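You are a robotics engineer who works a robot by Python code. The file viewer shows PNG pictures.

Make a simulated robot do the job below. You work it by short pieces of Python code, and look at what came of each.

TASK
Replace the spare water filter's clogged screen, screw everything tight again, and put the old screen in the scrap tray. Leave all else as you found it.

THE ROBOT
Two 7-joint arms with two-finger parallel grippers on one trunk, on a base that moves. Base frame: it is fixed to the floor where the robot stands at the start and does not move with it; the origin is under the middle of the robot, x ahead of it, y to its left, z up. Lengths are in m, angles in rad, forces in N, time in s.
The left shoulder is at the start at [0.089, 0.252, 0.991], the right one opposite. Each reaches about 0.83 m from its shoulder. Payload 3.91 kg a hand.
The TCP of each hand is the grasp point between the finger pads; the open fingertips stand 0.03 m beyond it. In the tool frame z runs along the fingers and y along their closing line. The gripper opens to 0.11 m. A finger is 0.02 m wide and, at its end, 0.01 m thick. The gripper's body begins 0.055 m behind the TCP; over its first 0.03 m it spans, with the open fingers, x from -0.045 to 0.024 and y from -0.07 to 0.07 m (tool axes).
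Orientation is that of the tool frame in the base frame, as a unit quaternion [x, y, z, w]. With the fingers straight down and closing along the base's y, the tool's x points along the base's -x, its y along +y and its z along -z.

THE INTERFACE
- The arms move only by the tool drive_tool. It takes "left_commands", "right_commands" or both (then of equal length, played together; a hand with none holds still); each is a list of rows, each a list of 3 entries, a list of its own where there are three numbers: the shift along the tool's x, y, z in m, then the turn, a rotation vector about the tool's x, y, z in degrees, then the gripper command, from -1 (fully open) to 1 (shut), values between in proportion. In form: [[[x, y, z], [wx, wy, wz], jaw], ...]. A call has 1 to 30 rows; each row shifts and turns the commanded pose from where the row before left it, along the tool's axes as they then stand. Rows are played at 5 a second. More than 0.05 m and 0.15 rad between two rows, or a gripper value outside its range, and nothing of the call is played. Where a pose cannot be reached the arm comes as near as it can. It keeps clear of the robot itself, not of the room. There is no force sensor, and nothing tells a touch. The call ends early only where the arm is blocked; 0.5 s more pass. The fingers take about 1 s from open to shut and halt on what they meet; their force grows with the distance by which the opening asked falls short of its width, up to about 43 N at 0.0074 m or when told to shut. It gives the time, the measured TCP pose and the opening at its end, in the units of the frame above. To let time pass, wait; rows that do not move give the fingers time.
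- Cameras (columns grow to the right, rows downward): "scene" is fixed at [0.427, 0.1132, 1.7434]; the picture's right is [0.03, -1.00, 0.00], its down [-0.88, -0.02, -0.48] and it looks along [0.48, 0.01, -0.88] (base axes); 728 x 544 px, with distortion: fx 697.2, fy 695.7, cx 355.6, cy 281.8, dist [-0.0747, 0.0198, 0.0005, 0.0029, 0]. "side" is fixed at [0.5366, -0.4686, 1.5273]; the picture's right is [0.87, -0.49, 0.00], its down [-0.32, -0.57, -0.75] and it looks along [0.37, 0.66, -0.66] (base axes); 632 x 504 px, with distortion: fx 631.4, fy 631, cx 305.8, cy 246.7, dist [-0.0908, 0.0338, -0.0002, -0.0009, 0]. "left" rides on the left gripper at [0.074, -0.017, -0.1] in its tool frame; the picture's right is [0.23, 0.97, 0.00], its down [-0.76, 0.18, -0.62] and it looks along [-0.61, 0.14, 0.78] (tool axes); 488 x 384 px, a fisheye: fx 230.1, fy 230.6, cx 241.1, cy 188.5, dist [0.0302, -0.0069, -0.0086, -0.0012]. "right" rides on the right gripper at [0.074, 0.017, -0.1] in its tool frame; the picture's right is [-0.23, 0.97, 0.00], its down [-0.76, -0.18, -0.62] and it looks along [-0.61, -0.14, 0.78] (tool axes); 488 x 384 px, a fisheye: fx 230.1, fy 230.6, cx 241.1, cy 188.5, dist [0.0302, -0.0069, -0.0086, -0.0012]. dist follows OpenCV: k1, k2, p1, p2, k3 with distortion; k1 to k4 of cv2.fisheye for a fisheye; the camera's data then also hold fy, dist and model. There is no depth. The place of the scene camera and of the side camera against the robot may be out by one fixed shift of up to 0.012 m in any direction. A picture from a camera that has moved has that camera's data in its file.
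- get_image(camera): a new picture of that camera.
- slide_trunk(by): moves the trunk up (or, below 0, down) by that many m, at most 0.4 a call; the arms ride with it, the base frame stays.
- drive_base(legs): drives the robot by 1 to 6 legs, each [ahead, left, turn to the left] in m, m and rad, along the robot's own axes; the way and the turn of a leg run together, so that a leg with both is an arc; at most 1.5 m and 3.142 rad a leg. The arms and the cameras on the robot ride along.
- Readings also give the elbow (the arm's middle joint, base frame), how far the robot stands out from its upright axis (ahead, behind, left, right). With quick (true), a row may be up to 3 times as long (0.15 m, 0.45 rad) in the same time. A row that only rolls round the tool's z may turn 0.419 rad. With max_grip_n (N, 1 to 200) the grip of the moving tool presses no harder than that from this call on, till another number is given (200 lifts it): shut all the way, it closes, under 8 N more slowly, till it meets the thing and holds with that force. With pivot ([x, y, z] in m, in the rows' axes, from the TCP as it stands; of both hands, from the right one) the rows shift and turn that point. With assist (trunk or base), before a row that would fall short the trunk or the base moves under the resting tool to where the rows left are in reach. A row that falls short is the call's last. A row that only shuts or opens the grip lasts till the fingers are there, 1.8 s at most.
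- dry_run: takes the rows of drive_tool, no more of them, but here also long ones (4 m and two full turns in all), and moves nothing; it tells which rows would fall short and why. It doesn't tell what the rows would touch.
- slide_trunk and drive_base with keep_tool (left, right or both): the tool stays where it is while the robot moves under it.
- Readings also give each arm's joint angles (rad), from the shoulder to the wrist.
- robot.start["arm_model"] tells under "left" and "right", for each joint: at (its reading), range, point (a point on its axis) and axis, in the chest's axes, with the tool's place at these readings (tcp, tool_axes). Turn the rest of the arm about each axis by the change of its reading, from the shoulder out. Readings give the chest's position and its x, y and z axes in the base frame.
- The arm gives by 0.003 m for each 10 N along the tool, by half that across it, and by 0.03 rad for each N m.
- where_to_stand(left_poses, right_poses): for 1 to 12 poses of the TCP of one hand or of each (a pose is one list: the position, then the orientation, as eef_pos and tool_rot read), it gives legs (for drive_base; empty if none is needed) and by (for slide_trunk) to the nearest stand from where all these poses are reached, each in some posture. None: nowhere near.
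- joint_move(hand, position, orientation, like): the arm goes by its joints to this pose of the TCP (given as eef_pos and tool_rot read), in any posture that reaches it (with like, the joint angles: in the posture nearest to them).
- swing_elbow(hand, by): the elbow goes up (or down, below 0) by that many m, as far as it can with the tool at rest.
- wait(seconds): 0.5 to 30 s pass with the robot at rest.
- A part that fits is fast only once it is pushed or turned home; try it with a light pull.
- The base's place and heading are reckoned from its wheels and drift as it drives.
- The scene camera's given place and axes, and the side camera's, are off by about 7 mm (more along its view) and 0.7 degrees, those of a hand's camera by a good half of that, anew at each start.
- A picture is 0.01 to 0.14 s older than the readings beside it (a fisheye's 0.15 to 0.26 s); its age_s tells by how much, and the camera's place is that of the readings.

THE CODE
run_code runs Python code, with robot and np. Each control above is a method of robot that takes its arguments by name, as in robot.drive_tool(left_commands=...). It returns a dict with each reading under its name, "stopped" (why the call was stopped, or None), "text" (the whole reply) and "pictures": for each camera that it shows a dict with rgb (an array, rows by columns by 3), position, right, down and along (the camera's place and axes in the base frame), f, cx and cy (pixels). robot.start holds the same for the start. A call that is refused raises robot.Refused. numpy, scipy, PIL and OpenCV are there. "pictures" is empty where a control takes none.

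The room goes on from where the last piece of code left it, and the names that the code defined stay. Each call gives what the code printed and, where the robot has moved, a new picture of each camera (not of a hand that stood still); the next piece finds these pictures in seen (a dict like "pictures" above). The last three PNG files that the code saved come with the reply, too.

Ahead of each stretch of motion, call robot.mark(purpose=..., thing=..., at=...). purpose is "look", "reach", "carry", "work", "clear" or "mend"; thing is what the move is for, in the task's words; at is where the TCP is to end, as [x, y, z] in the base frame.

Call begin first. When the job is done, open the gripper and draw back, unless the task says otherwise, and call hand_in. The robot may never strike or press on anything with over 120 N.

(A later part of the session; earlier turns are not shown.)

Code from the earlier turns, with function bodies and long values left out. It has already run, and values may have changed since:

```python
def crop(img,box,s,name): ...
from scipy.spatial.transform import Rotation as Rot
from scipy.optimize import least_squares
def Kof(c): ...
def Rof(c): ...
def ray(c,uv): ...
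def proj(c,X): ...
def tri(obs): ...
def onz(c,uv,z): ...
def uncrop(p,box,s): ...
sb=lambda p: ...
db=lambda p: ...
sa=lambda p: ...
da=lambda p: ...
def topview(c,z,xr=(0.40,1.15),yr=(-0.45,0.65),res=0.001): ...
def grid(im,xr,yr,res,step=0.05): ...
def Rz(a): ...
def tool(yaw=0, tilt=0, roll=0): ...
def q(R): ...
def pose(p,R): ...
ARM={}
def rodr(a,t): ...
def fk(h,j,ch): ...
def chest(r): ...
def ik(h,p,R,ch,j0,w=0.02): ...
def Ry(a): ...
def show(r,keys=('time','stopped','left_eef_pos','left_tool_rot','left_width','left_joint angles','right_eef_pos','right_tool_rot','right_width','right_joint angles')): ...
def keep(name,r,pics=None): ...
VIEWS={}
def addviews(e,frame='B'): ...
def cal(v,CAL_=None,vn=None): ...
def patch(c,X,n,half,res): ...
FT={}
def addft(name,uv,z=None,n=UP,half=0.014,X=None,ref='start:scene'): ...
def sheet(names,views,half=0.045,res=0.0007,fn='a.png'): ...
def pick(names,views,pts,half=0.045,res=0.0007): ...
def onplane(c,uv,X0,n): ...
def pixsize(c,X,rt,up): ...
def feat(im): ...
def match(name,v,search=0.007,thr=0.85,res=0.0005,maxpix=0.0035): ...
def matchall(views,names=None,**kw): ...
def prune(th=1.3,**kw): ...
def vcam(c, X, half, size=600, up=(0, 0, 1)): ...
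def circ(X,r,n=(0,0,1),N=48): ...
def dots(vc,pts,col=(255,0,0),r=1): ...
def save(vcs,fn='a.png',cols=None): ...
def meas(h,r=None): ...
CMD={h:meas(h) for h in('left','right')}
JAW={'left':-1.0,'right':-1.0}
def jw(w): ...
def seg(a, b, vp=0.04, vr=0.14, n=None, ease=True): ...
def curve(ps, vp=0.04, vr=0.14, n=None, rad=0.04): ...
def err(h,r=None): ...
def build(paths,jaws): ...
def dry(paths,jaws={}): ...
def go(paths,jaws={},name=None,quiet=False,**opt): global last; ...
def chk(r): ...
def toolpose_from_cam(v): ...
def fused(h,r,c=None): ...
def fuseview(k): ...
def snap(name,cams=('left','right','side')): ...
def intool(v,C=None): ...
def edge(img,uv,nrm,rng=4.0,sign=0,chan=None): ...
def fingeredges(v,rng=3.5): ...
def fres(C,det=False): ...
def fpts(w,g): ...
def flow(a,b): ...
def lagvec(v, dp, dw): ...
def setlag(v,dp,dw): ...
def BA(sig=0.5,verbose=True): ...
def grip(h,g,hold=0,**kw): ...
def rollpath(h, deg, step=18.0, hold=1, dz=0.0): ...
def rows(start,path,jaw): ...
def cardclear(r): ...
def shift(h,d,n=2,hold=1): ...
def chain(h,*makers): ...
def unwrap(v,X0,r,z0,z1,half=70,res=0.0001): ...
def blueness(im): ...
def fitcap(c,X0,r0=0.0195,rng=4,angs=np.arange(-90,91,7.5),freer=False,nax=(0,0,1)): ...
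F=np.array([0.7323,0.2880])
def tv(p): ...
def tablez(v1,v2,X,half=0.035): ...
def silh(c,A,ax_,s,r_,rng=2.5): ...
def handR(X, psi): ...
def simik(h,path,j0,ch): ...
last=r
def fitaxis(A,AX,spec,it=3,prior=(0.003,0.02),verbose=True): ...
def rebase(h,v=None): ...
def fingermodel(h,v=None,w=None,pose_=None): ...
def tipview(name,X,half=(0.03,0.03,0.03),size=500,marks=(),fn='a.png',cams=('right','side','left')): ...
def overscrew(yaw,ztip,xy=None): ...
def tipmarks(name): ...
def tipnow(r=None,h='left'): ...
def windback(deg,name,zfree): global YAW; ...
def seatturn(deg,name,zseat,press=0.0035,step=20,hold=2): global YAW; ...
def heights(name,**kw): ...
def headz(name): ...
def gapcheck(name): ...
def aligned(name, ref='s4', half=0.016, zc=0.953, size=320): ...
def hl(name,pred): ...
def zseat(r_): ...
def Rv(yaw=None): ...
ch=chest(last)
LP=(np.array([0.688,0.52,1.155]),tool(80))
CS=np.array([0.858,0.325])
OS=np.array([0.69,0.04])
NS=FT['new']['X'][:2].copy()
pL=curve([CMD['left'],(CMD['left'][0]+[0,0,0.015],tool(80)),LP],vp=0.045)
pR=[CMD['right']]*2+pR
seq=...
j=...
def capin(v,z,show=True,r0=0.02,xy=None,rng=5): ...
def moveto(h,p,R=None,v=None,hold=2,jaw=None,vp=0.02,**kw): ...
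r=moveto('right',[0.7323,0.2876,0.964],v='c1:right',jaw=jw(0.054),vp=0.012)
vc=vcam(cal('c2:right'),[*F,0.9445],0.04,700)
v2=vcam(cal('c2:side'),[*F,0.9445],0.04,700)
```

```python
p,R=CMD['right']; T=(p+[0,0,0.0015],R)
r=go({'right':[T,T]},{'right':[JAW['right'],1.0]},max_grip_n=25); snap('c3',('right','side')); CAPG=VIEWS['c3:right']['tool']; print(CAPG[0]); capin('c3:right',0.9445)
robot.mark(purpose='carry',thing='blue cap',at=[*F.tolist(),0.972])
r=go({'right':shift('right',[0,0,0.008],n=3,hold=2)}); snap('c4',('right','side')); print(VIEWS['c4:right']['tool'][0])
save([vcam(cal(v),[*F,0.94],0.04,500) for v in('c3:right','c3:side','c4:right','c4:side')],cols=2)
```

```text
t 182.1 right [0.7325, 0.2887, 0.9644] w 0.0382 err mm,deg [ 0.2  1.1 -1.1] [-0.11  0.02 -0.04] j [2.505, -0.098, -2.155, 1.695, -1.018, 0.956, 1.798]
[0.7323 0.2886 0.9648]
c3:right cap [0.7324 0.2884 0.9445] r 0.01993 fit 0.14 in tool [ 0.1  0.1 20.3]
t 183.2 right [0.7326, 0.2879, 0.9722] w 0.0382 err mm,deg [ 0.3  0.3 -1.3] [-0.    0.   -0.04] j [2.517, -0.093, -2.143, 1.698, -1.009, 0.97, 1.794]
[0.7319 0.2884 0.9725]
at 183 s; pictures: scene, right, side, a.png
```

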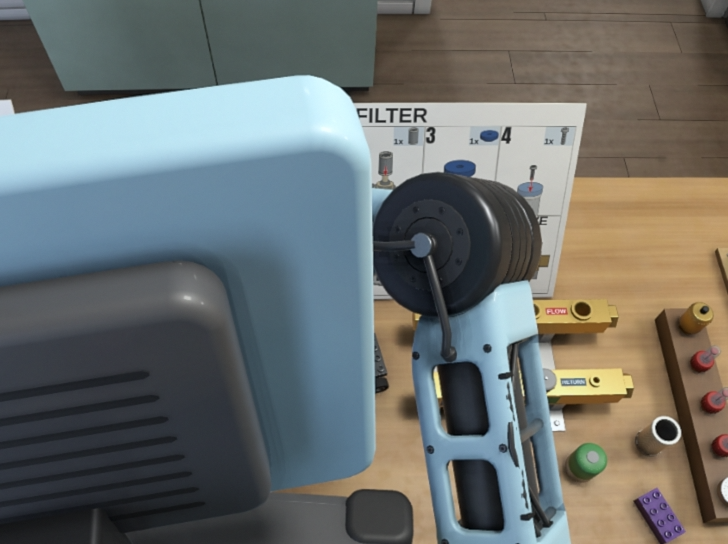

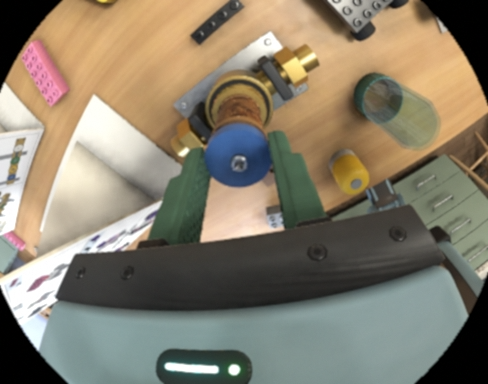

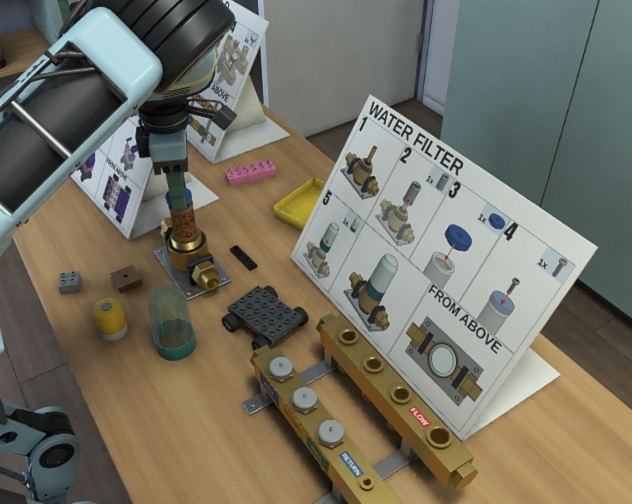

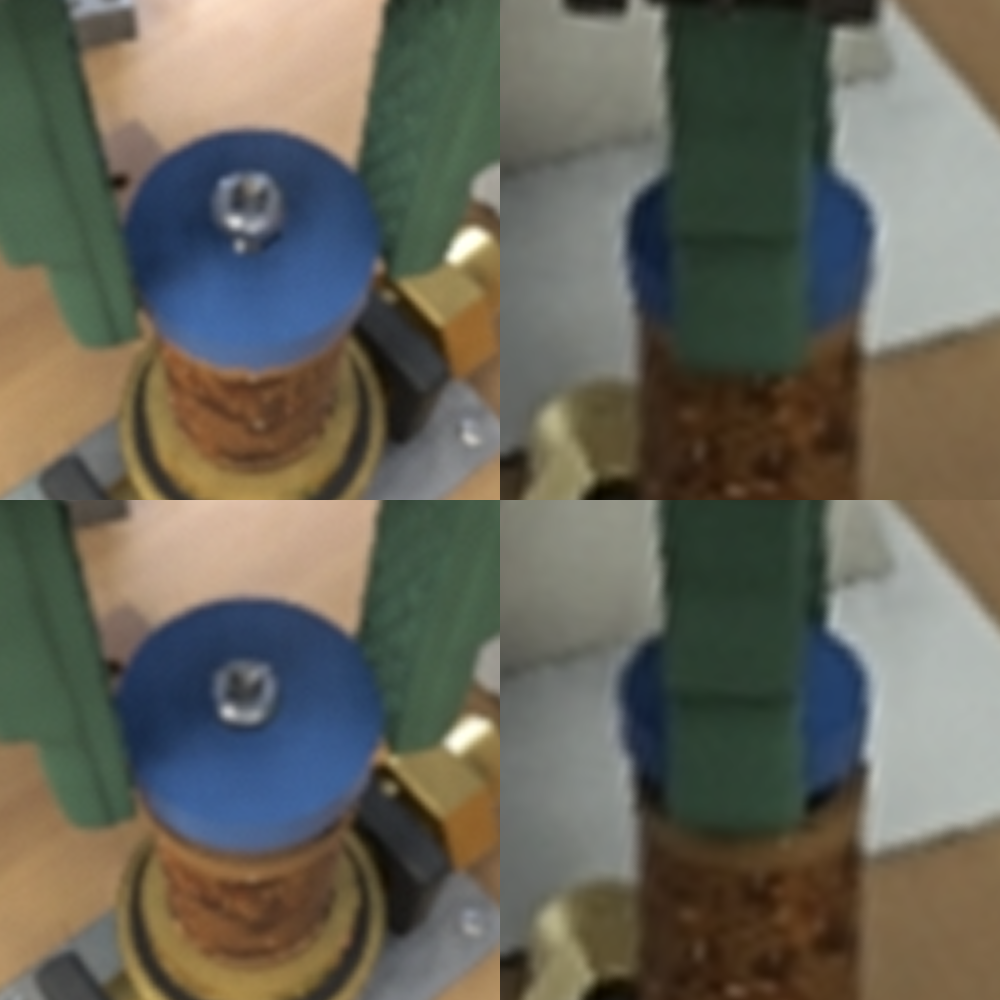

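```python
rebase('right','c4:right')
pR=chain('right',lambda:curve([CMD['right'],(np.array([*F,1.003]),Rv()),(np.array([0.83,0.317,0.99]),Rv()),(np.array([*CS,0.93]),Rv()),(np.array([*CS,0.850]),Rv())],vp=0.03,rad=0.02),lambda:shift('right',[0,0,-0.008],n=2,hold=2))
print(np.array([p[0] for p in pR]))
robot.mark(purpose='carry',thing='blue cap',at=[*CS.tolist(),0.836])
r=go({'right':pR}); snap('c5',('right','side')); print(VIEWS['c5:right']['tool'][0],r['right_elbow'])
p=VIEWS['c5:right']['tool'][0]
save([vcam(cal(v),[p[0],p[1],0.82],0.04,500) for v in('c5:right','c5:side')]+[vcam(cal('c5:side'),[*F,0.92],0.04,500)])
```

```text
[[0.7332 0.2885 0.9911]
 [0.7505 0.2934 1.0006]
 [0.7739 0.3004 0.9975]
 [0.7991 0.3078 0.9941]
 [0.8246 0.3154 0.9878]
 [0.841  0.3202 0.9664]
 [0.8523 0.3234 0.9414]
 [0.8578 0.3249 0.9157]
 [0.858  0.325  0.891 ]
 [0.858  0.325  0.8689]
 [0.858  0.325  0.85  ]
 [0.858  0.325  0.846 ]
 [0.858  0.325  0.842 ]
 [0.858  0.325  0.842 ]
 [0.858  0.325  0.842 ]]
t 186.3 right [0.858, 0.3254, 0.8431] w 0.0382 err mm,deg [0.  0.4 1.1] [-0.11  0.02 -0.04] j [1.957, -0.272, -2.122, 0.869, -1.216, 1.15, 1.415]
[0.8578 0.3251 0.8428] [0.6975, 0.0892, 1.1479]
at 186 s; pictures: scene, right, side, a.png
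```

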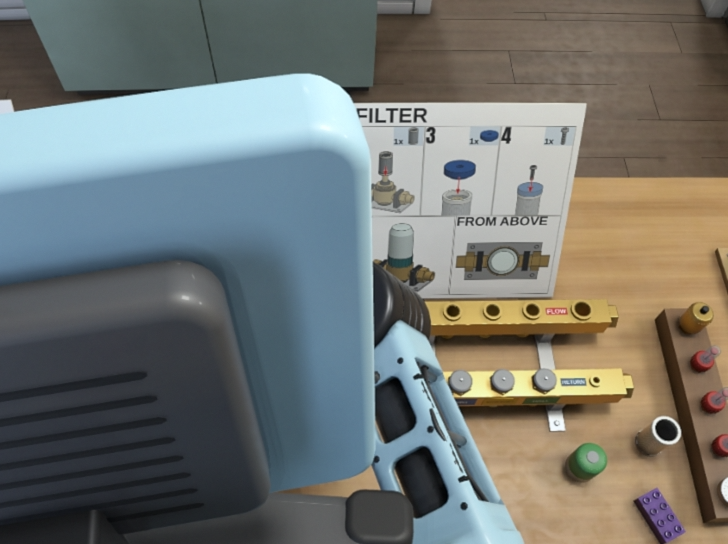

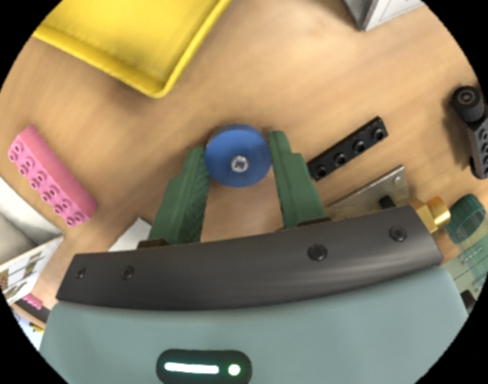

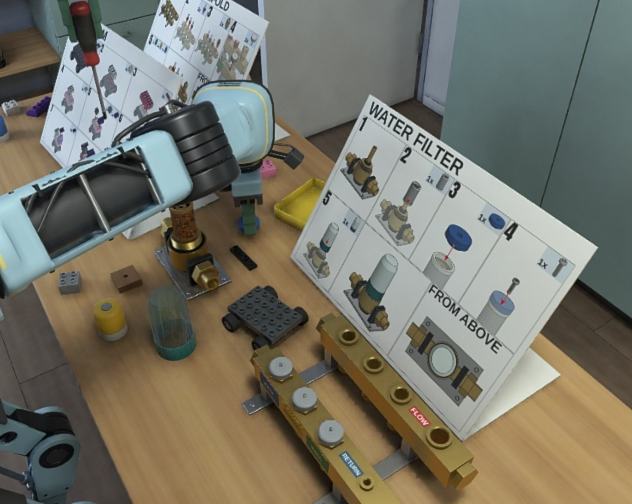

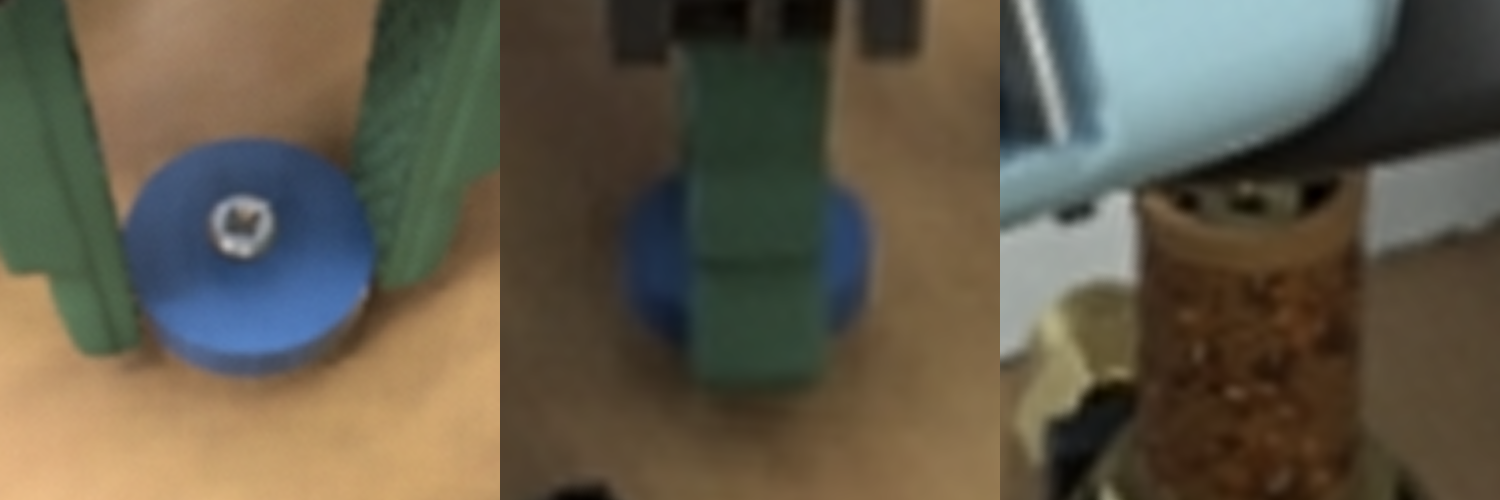

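```python
rebase('right','c5:right')
r=go({'right':shift('right',[0,0,-0.009],n=3,hold=2)}); snap('c6',('right','side')); print(VIEWS['c6:right']['tool'][0])
save([vcam(intool(v),[0,0,0.02],0.03,500,up=(0,0,-1)) for v in('c3:right','c5:right','c6:right')])
```

```text
t 187.4 right [0.8585, 0.3233, 0.8349] w 0.0382 err mm,deg [ 0.74 -1.83  1.12] [-0.11  0.02 -0.04] j [1.937, -0.279, -2.126, 0.845, -1.22, 1.148, 1.405]
[0.8583 0.3236 0.8351]
at 187 s; pictures: scene, right, side, a.png
```

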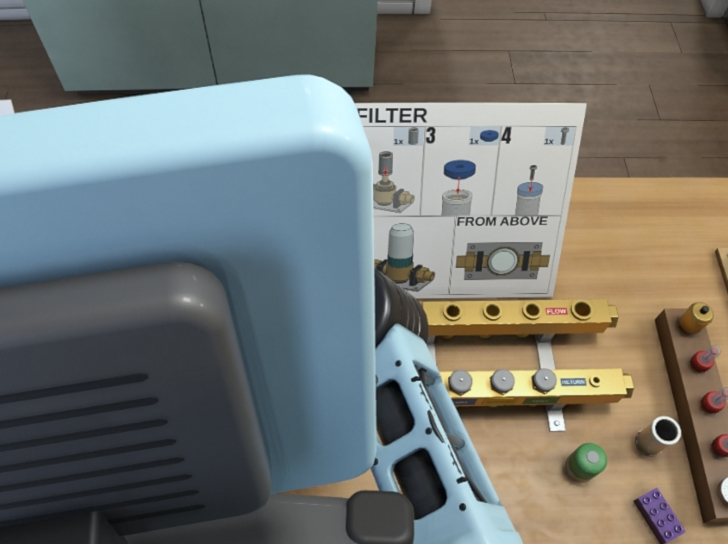

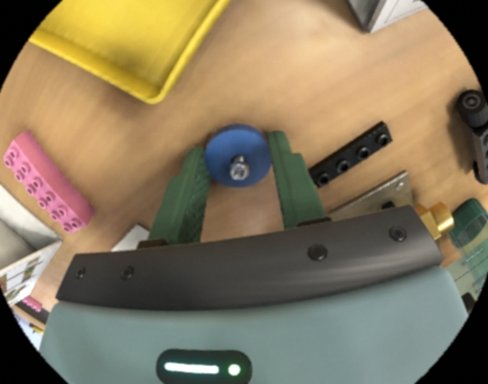

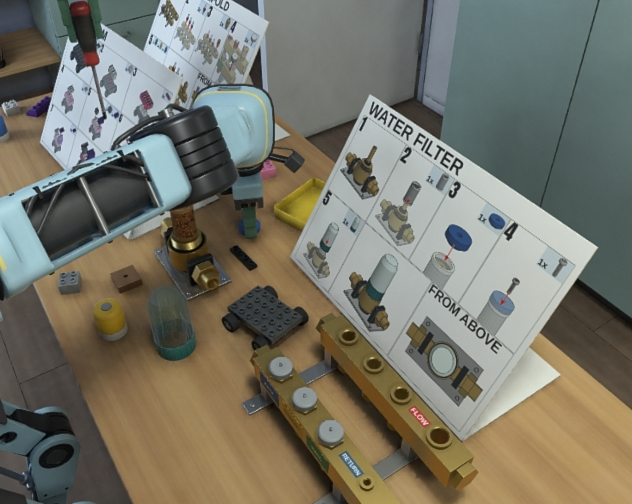

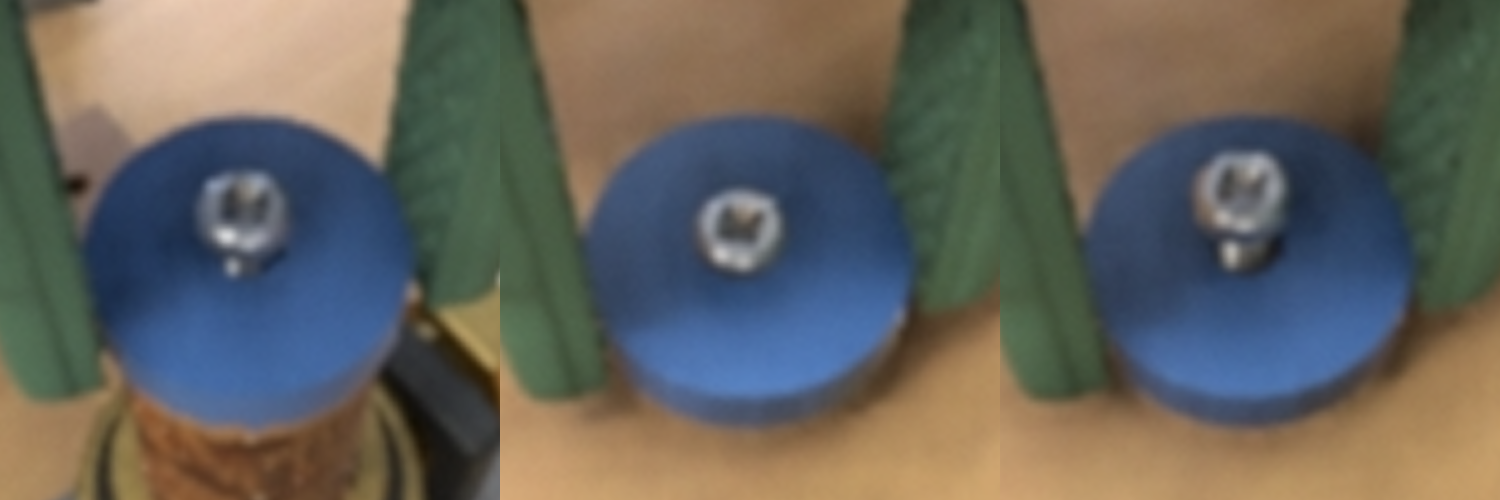

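```python
r=go({'right':shift('right',[0,0,-0.0015],n=1,hold=2)}); snap('c7',('right',)); CAPS=VIEWS['c7:right']['tool']; print(CAPS[0])
robot.mark(purpose='clear',thing='blue cap',at=[*CS.tolist(),0.92])
p,R=CMD['right']; T=(p+[0,0,0.002],R)
r=go({'right':[CMD['right']]},{'right':jw(0.056)}); snap('c8',('right',))
rebase('right','c8:right')
robot.mark(purpose='reach',thing='old screen',at=[*F.tolist(),0.985])
p,R=CMD['right']
pR=curve([CMD['right'],(np.array([p[0],p[1],0.93]),Rv()),(np.array([0.82,0.314,0.995]),Rv()),(np.array([*F,1.0]),Rv()),(np.array([*F,0.985]),Rv())],vp=0.035,rad=0.02); pR+=[pR[-1]]*3
r=go({'right':pR}); snap('o1',('right','side'))
save([vcam(intool(v),[0,0,0.02],0.03,500,up=(0,0,-1)) for v in('c6:right','c7:right','c8:right')]+[vcam(cal('o1:right'),[*F,0.93],0.035,500),vcam(cal('o1:side'),[*F,0.92],0.045,500),vcam(cal('o1:side'),[*CS,0.815],0.035,500)],cols=3)
```

```text
t 188.1 right [0.8585, 0.3234, 0.8349] w 0.0382 err mm,deg [ 0.74 -1.73  2.62] [-0.02 -0.11 -0.04] j [1.934, -0.269, -2.094, 0.857, -1.257, 1.161, 1.417]
[0.8583 0.3239 0.8355]
t 188.8 right [0.8597, 0.3255, 0.8315] w 0.056 err mm,deg [ 1.94  0.37 -0.78] [-0.02 -0.11 -0.04] j [1.929, -0.271, -2.1, 0.855, -1.26, 1.155, 1.417]
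t 191.5 right [0.7316, 0.2861, 0.9831] w 0.056 err mm,deg [-0.7 -1.9 -1.9] [ 0.02  0.11 -0.04] j [2.356, 0.01, -1.946, 1.703, -1.218, 1.18, 1.894]
at 192 s; pictures: scene, right, side, a.png
```

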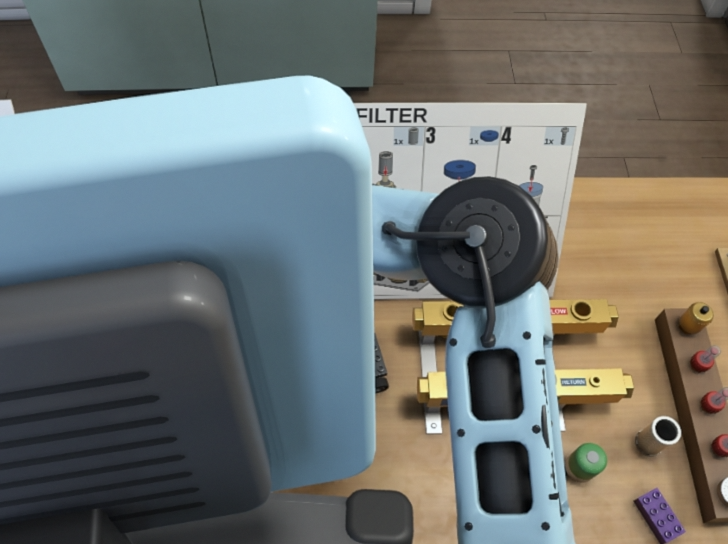

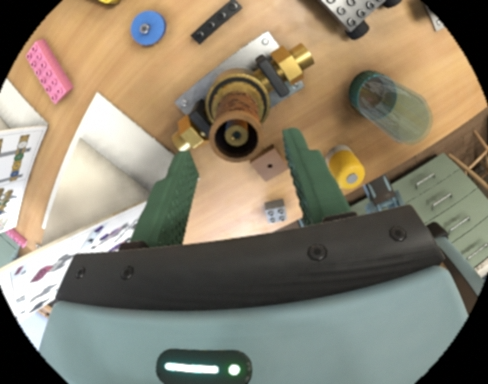

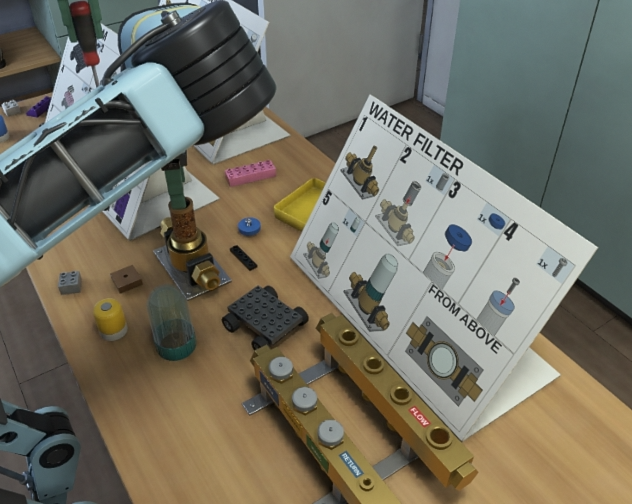

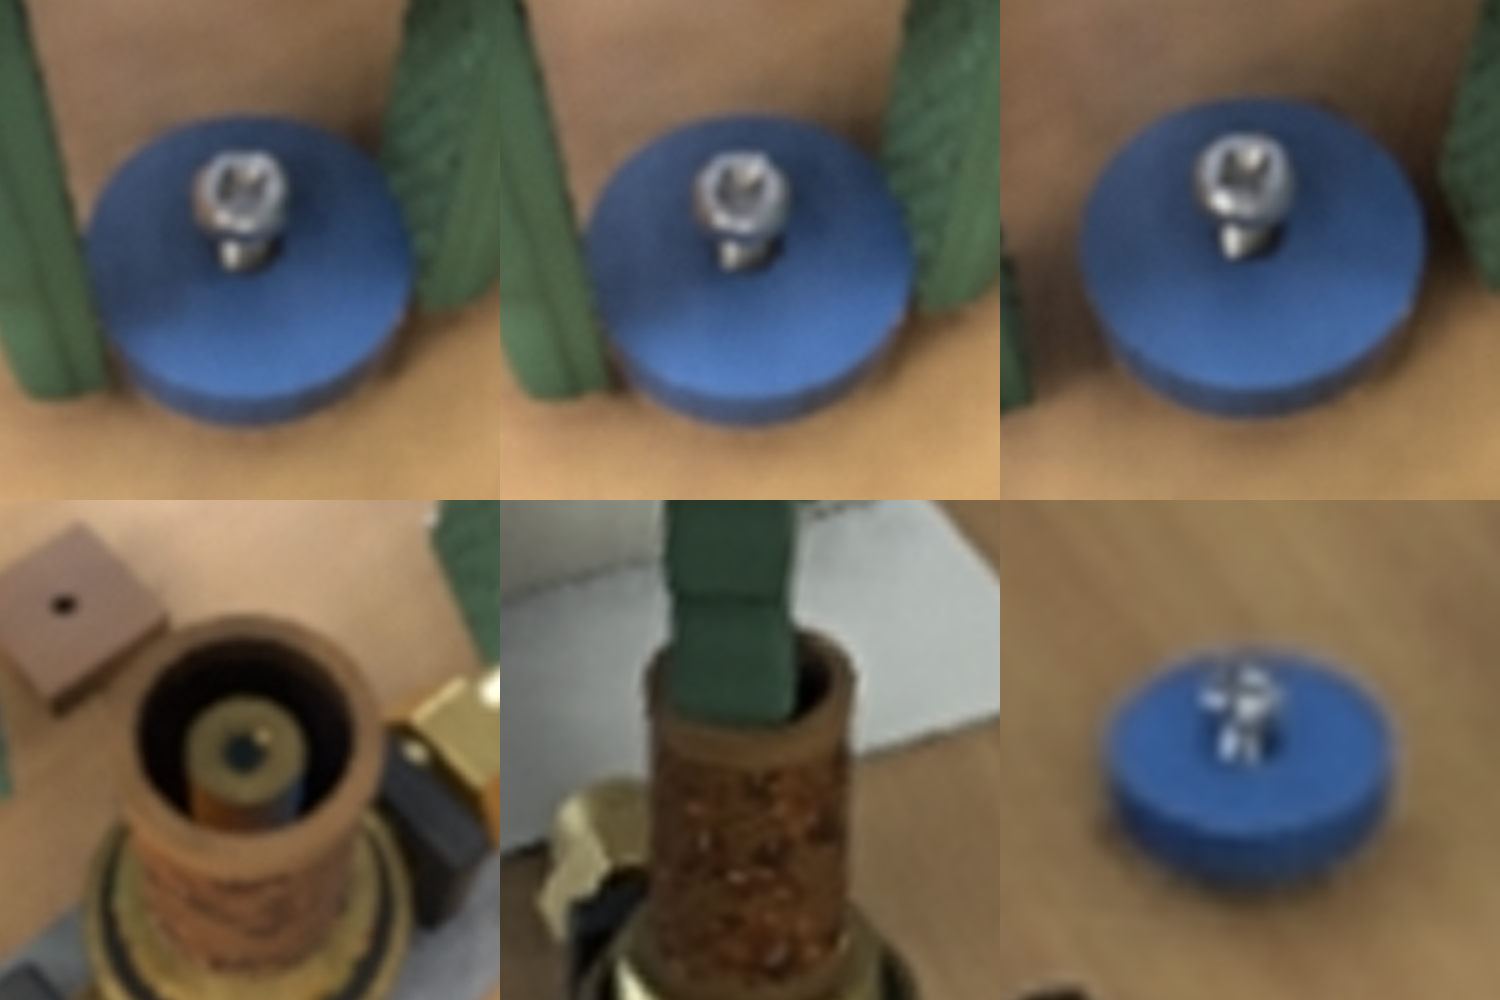

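```python
def fitring(c,X0,r0,angs=np.arange(0,360,10),sign=1,rng=4,freer=True,chan=None):
    d=np.array(X0[:2])-c['position'][:2]; a0=np.arctan2(d[1],d[0]); a=a0+np.radians(angs); e=np.stack([np.cos(a),np.sin(a),0*a],1); X=np.array(X0,float); r_=r0
    ch=c['rgb'].astype(float).mean(2) if chan is None else chan
    for it in range(3):
        uv=proj(c,X+r_*e); t=proj(c,X+r_*e+1e-4*np.stack([-e[:,1],e[:,0],0*a],1))-uv; n=np.stack([-t[:,1],t[:,0]],1); n/=np.linalg.norm(n,axis=1)[:,None]; n*=np.sign((n*(proj(c,X+(r_+1e-3)*e)-uv)).sum(1))[:,None]
        E=np.array([edge(c['rgb'],p_,n_,rng if it==0 else 1.8,sign=sign,chan=ch)[0] for p_,n_ in zip(uv,n)])
        s=least_squares(lambda x:((proj(c,np.r_[x[:2],X[2]]+(x[2] if freer else r0)*e)-E)*n).sum(1),np.r_[X[:2],r_],loss='soft_l1',f_scale=0.2,x_scale=1e-3); X[:2]=s.x[:2]; r_=s.x[2] if freer else r0
    return X,r_,float(np.median(abs(s.fun)))
def ringin(v,X0,r0=0.015,**kw):
    X,r_,e=fitring(cal(v),X0,r0,**kw); p,R=VIEWS[v]['tool']; print(v,'ring',X.round(4),'r',round(r_,5),'fit',round(e,2),'in tool',(R.T@(X-p)*1e3).round(2)); return X
AN=np.arange(-130,131,10)
ringin('o1:right',[*F,0.9355],angs=AN)
robot.mark(purpose='reach',thing='old screen',at=[*F.tolist(),0.936])
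r=moveto('right',[0.7323,0.2881,0.936],v='o1:right',jaw=jw(0.05),vp=0.015); snap('o2',('right','side'))
X=ringin('o2:right',[*F,0.9355],angs=AN)
vc=vcam(cal('o2:right'),[*F,0.92],0.04,700); dots(vc,circ(X,0.015),(255,255,0)); dots(vc,circ([*F,0.877],0.018),(0,255,0))
v2=vcam(cal('o2:side'),[*F,0.905],0.045,700); dots(v2,circ([*F,0.877],0.018),(0,255,0)); save([vc,v2])
```

```text
o1:right ring [0.7318 0.2876 0.9355] r 0.01482 fit 0.06 in tool [ 0.   -1.47 47.72]
t 193.0 right [0.733, 0.2889, 0.9377] w 0.0501 err mm,deg [0.7 0.8 1.7] [-0.09  0.13 -0.04] j [2.283, -0.021, -2.007, 1.684, -1.29, 1.115, 1.916]
o2:right ring [0.7318 0.288  0.9355] r 0.01497 fit 0.07 in tool [-0.63  0.99  2.39]
at 193 s; pictures: scene, right, side, a.png
```

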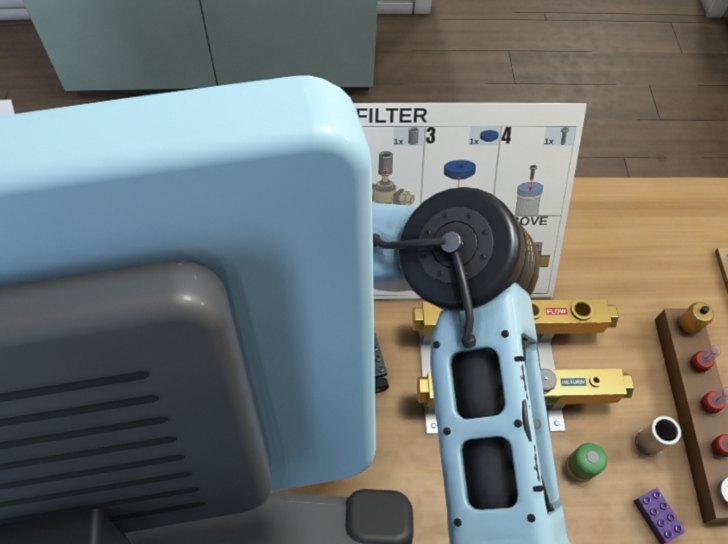

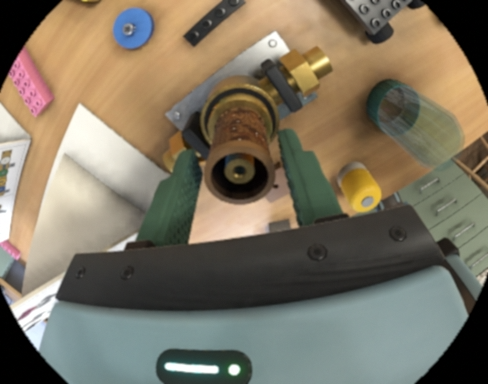

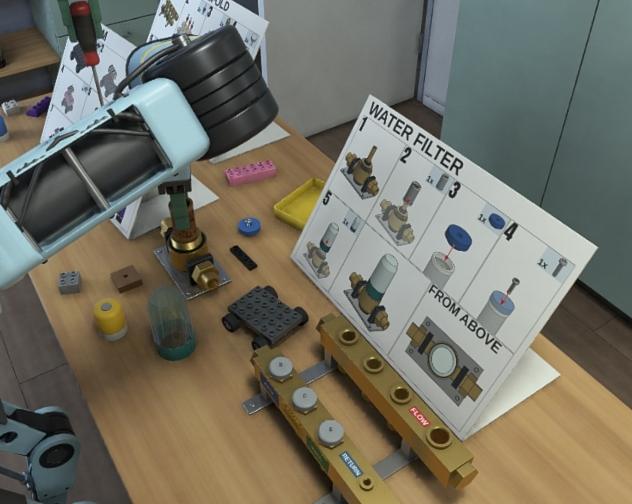

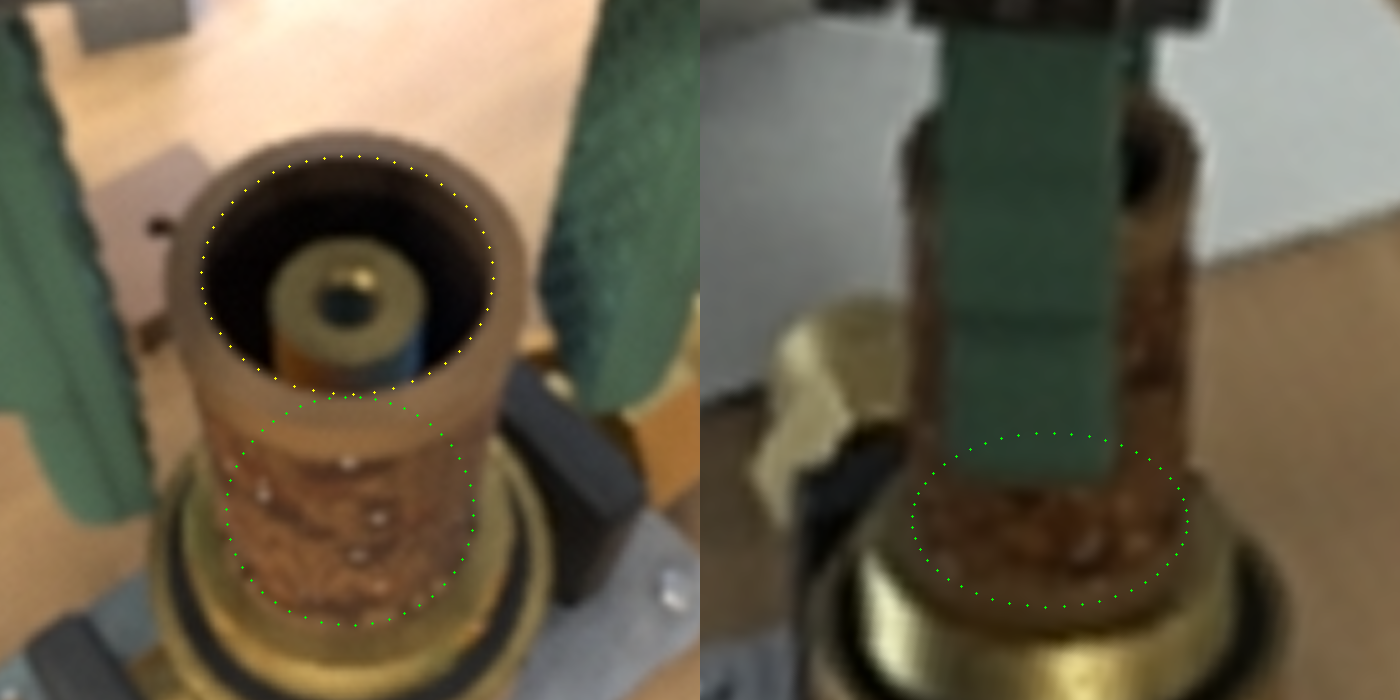

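```python
p,R=CMD['right']; T=(p+R@[-0.0005,0.0009,0],R)
r=go({'right':[T,T]},{'right':[JAW['right'],1.0]}); snap('o3',('right','side')); OLDG=VIEWS['o3:right']['tool']; print(OLDG[0]); ringin('o3:right',[*F,0.9355],angs=AN)
robot.mark(purpose='carry',thing='old screen',at=[*F.tolist(),0.95])
r=go({'right':shift('right',[0,0,0.012],n=4,hold=2)}); snap('o4',('right','side')); print(VIEWS['o4:right']['tool'][0])
ringin('o4:right',[*F,0.9355+VIEWS['o4:right']['tool'][0][2]-OLDG[0][2]],angs=AN)
save([vcam(cal(v),[*F,0.905],0.045,500) for v in('o3:right','o3:side','o4:right','o4:side')],cols=2)
```

```text
t 194.0 right [0.7322, 0.2883, 0.9367] w 0.0372 err mm,deg [0.68 0.87 0.7 ] [-0.09  0.13 -0.04] j [2.283, -0.019, -2.009, 1.686, -1.29, 1.115, 1.916]
[0.7322 0.2878 0.9372]
o3:right ring [0.7318 0.2879 0.9355] r 0.01487 fit 0.1 in tool [-0.38  0.1   1.69]
t 195.3 right [0.7322, 0.288, 0.9496] w 0.0368 err mm,deg [0.68 0.57 1.6 ] [-0.09  0.13 -0.04] j [2.3, -0.012, -1.99, 1.691, -1.272, 1.133, 1.913]
[0.7318 0.288  0.9497]
o4:right ring [0.7314 0.288  0.948 ] r 0.01489 fit 0.09 in tool [-0.43  0.06  1.69]
at 195 s; pictures: scene, right, side, a.png
```

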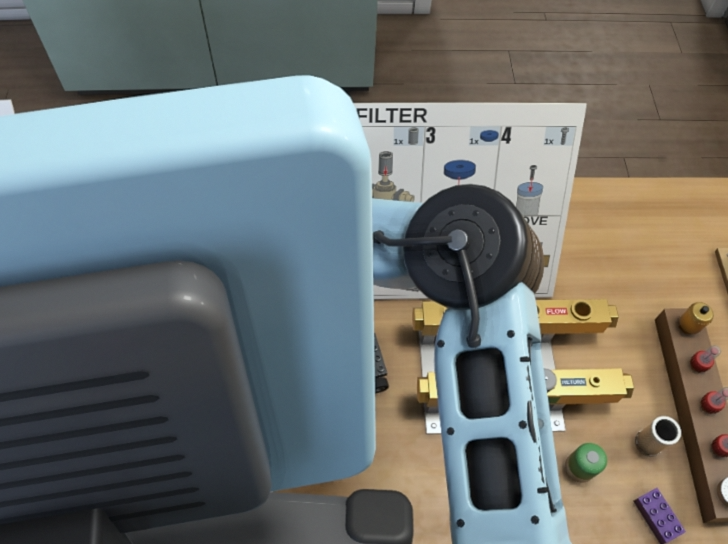

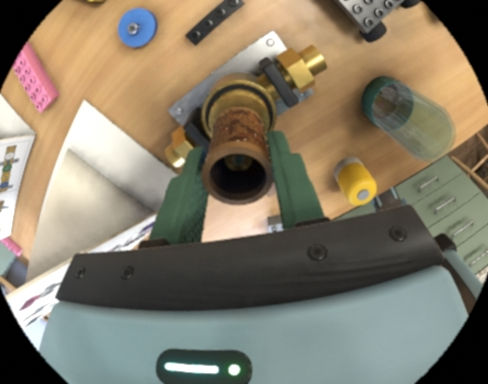

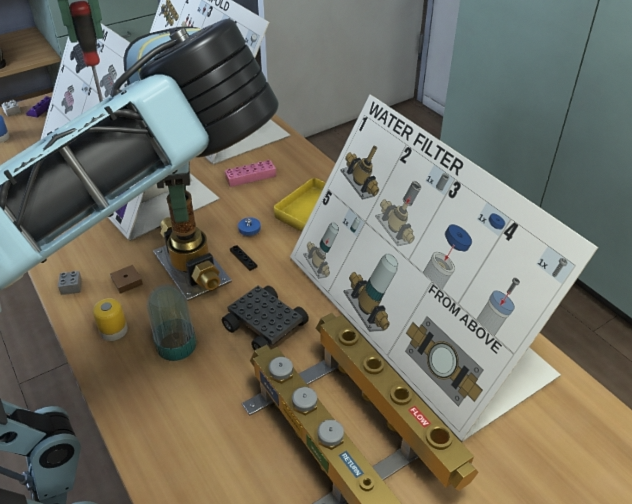

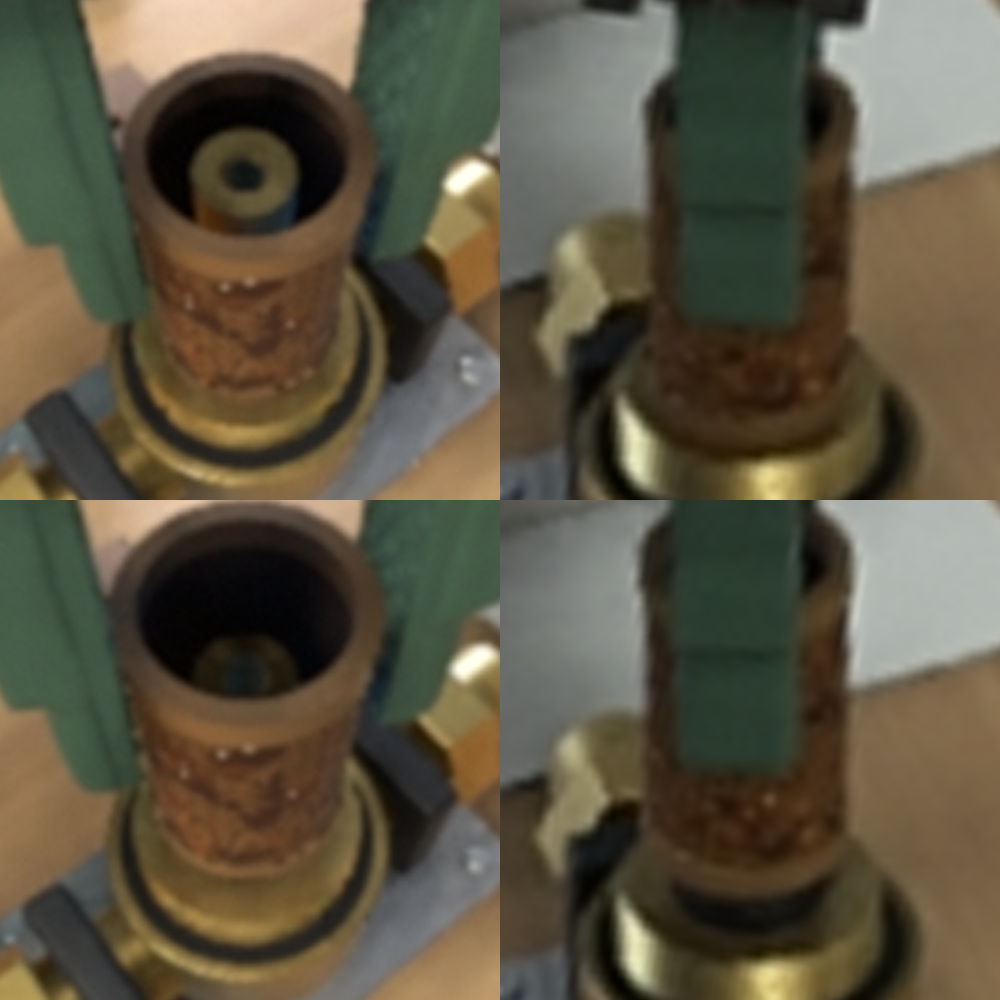

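```python
rebase('right','o4:right')
pR=chain('right',lambda:curve([CMD['right'],(np.array([*F,1.025]),Rv()),(np.array([0.698,0.075,1.01]),Rv()),(np.array([*OS,0.95]),Rv()),(np.array([*OS,0.873]),Rv())],vp=0.04,rad=0.02),lambda:shift('right',[0,0,-0.011],n=3,hold=1))
print(np.array([p[0] for p in pR]))
robot.mark(purpose='carry',thing='old screen',at=[*OS.tolist(),0.864])
r=go({'right':pR}); snap('o5',('right','side')); print(VIEWS['o5:right']['tool'][0],r['right_elbow'])
Sc=cal('start:scene')
out=[vcam(cal('o5:side'),[*F,0.90],0.05,600),vcam(cal('drive:right'),[0.72,-0.36,0.86],0.14,600),vcam(cal('up:right'),[0.72,-0.36,0.86],0.14,600),vcam(Sc,[0.72,-0.33,0.86],0.14,600,up=(1,0,0))]; save(out,cols=2)
```

```text
[[0.732  0.288  0.9748]
 [0.7322 0.288  1.0037]
 [0.7293 0.2691 1.0236]
 [0.7238 0.2351 1.0213]
 [0.718  0.1994 1.0188]
 [0.7121 0.1626 1.0162]
 [0.7061 0.1256 1.0136]
 [0.7002 0.0889 1.0105]
 [0.6951 0.0623 0.9883]
 [0.6913 0.0457 0.9583]
 [0.69   0.04   0.927 ]
 [0.69   0.04   0.8981]
 [0.69   0.04   0.873 ]
 [0.69   0.04   0.8697]
 [0.69   0.04   0.8653]
 [0.69   0.04   0.862 ]
 [0.69   0.04   0.862 ]]
t 198.8 right [0.691, 0.0416, 0.8661] w 0.0368 err mm,deg [1.  1.6 4.1] [ 0.02  0.11 -0.04] j [2.157, 0.731, -2.183, 2.234, -1.778, 1.103, 1.857]
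[0.6903 0.0414 0.8663] [0.6441, -0.2323, 1.1979]
at 199 s; pictures: scene, right, side, a.png
```

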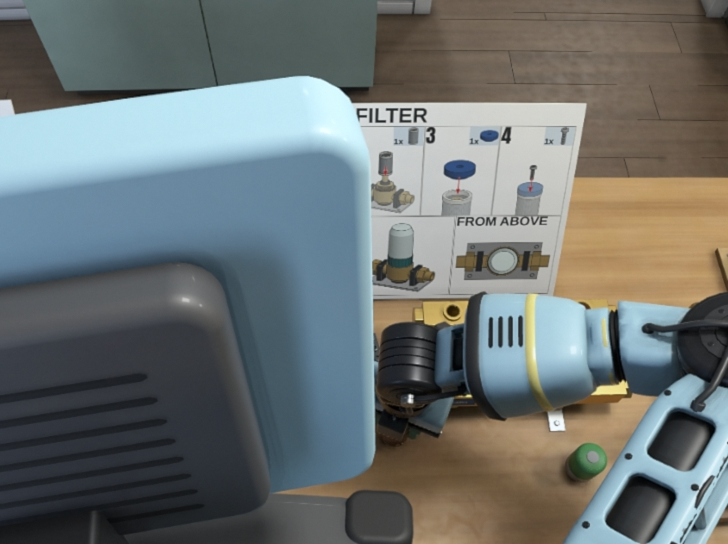

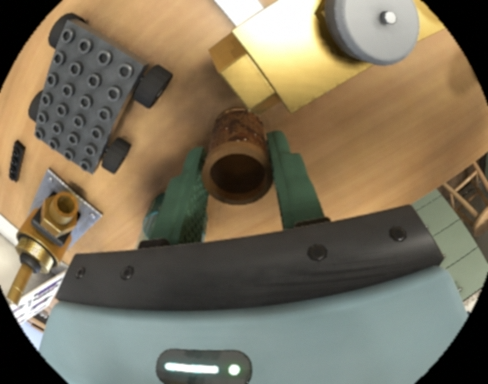

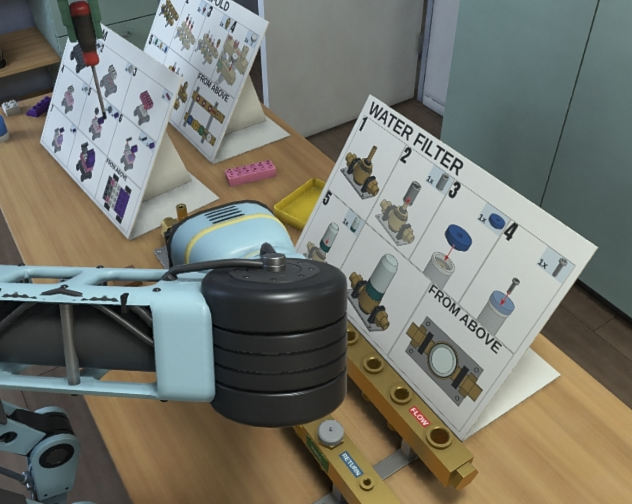

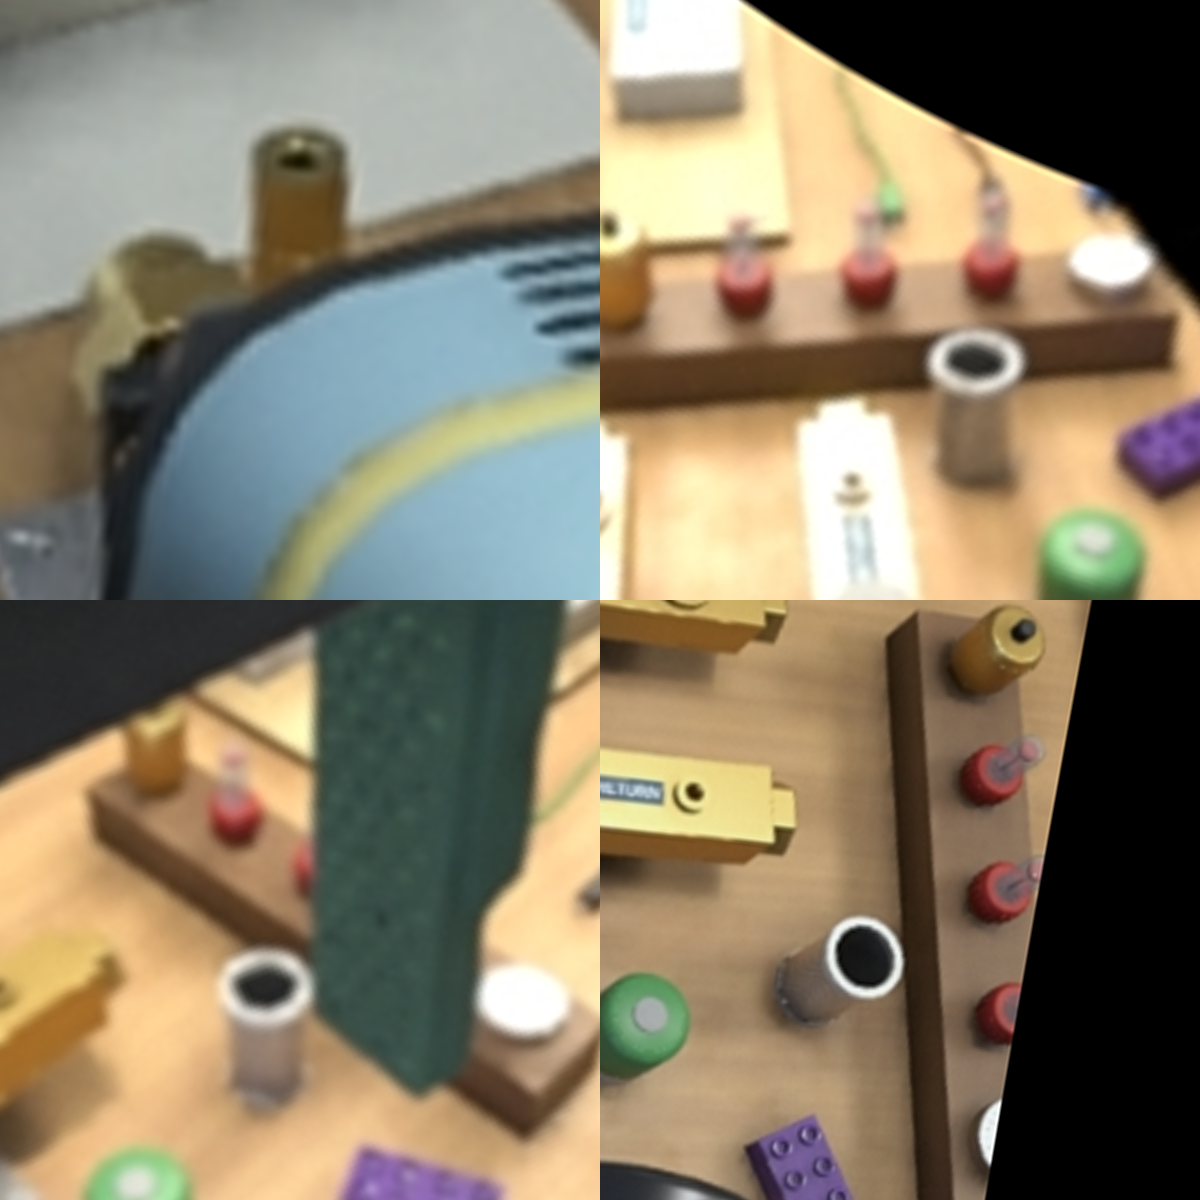

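```python
a,b,c_=out[1],out[2],out[3]
print('meter1 top',tri([(a,(740-600,222)),(b,(234,757-600)),(c_,(1030-600,748-600))]))
print('meter2 top',tri([(a,(868-600,207)),(c_,(1037-600,868-600))]))
print('rack corner',tri([(a,(1174-600,317)),(b,(532,1092-600))]), tri([(b,(88,793-600)),(c_,(919-600,613-600))]))
print('manifold end',tri([(b,(113,955-600)),(c_,(794-600,825-600))]))
for v,sg in(('start:scene',1),('drive:right',1),('up:right',1),('l1:left',1)):
    for z in(0.861,0.8645):
        try: X,r_,e=fitring(cal(v),[*NS,z],0.0145,sign=1,rng=2.5,freer=True); print(v,X,round(r_,4),round(e,2))
        except Exception as ex: print(ex)
```

```text
meter1 top (array([ 0.7933, -0.3843,  0.8901]), array([0.0005, 0.0005, 0.001 ]))
meter2 top (array([ 0.7329, -0.3836,  0.8963]), array([0.0004, 0.0004]))
rack corner (array([ 0.585 , -0.37  ,  0.8346]), array([0.0005, 0.0005])) (array([ 0.883 , -0.3544,  0.8308]), array([0.0007, 0.0007]))
manifold end (array([ 0.7465, -0.273 ,  0.8653]), array([0.0007, 0.0007]))
start:scene [ 0.6898 -0.3116  0.861 ] 0.0147 0.05
start:scene [ 0.6888 -0.31    0.8645] 0.0147 0.05
drive:right [ 0.6894 -0.3131  0.861 ] 0.0119 0.19
drive:right [ 0.6899 -0.3091  0.8645] 0.0118 0.19
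up:right [ 0.69   -0.3111  0.861 ] 0.0124 0.13
up:right [ 0.6876 -0.309   0.8645] 0.0123 0.13
l1:left [ 0.695 -0.305  0.861] 0.0168 0.56
l1:left [ 0.68   -0.3127  0.8645] 0.0122 0.22
at 199 s; pictures: none, as the robot has not moved
```

```python
OLDP=VIEWS['o5:right']['tool'][0].copy(); NS=np.array([0.6892,-0.3105])
robot.mark(purpose='clear',thing='old screen',at=[*OS.tolist(),0.93])
p,R=CMD['right']; T=(p+[0,0,0.003],R)
r=go({'right':[T,T]},{'right':[1.0,jw(0.054)]}); snap('o6',('right',)); ringin('o6:right',[*OLDP[:2],0.8645],angs=AN); rebase('right','o6:right')
p,R=CMD['right']
pR=curve([CMD['right'],(np.array([p[0],p[1],0.945]),Rv()),(np.array([0.68,-0.13,0.96]),Rv()),(np.array([*NS,0.95]),Rv()),(np.array([*NS,0.915]),Rv())],vp=0.042,rad=0.025); pR+=[pR[-1]]*3
print(np.array([x[0] for x in pR])[:5])
robot.mark(purpose='reach',thing='new screen',at=[*NS.tolist(),0.915])
r=go({'right':pR}); snap('n1',('right','side','scene'))
X=ringin('n1:right',[*NS,0.8645]); vc=vcam(cal('n1:right'),[*NS,0.84],0.05,700); dots(vc,circ(X,0.015),(255,0,0)); dots(vc,circ([*X[:2],0.803],0.0185),(0,255,0))
save([vc,vcam(cal('n1:side'),[*F,0.895],0.045,700)])
```

```text
t 199.5 right [0.6902, 0.0389, 0.8647] w 0.0541 err mm,deg [ 0.2 -1.1 -0.3] [ 0.02  0.11 -0.04] j [2.155, 0.733, -2.185, 2.234, -1.784, 1.103, 1.857]
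o6:right ring [0.6899 0.0404 0.8645] r 0.01482 fit 0.13 in tool [-0.4  -0.68  0.05]
[[ 0.69    0.0396  0.8911]
 [ 0.69    0.0396  0.9216]
 [ 0.6889  0.0208  0.9463]
 [ 0.6868 -0.0154  0.9499]
 [ 0.6845 -0.0535  0.9532]]
t 202.8 right [0.6915, -0.3084, 0.9151] w 0.0541 err mm,deg [2.3 2.1 0.1] [ 0.02  0.11 -0.04] j [2.311, 1.637, -2.075, 1.885, -1.646, 1.41, 0.606]
n1:right ring [ 0.6896 -0.3114  0.8645] r 0.01475 fit 0.11 in tool [-0.37  2.65 50.27]
at 203 s; pictures: scene, right, side, a.png
```

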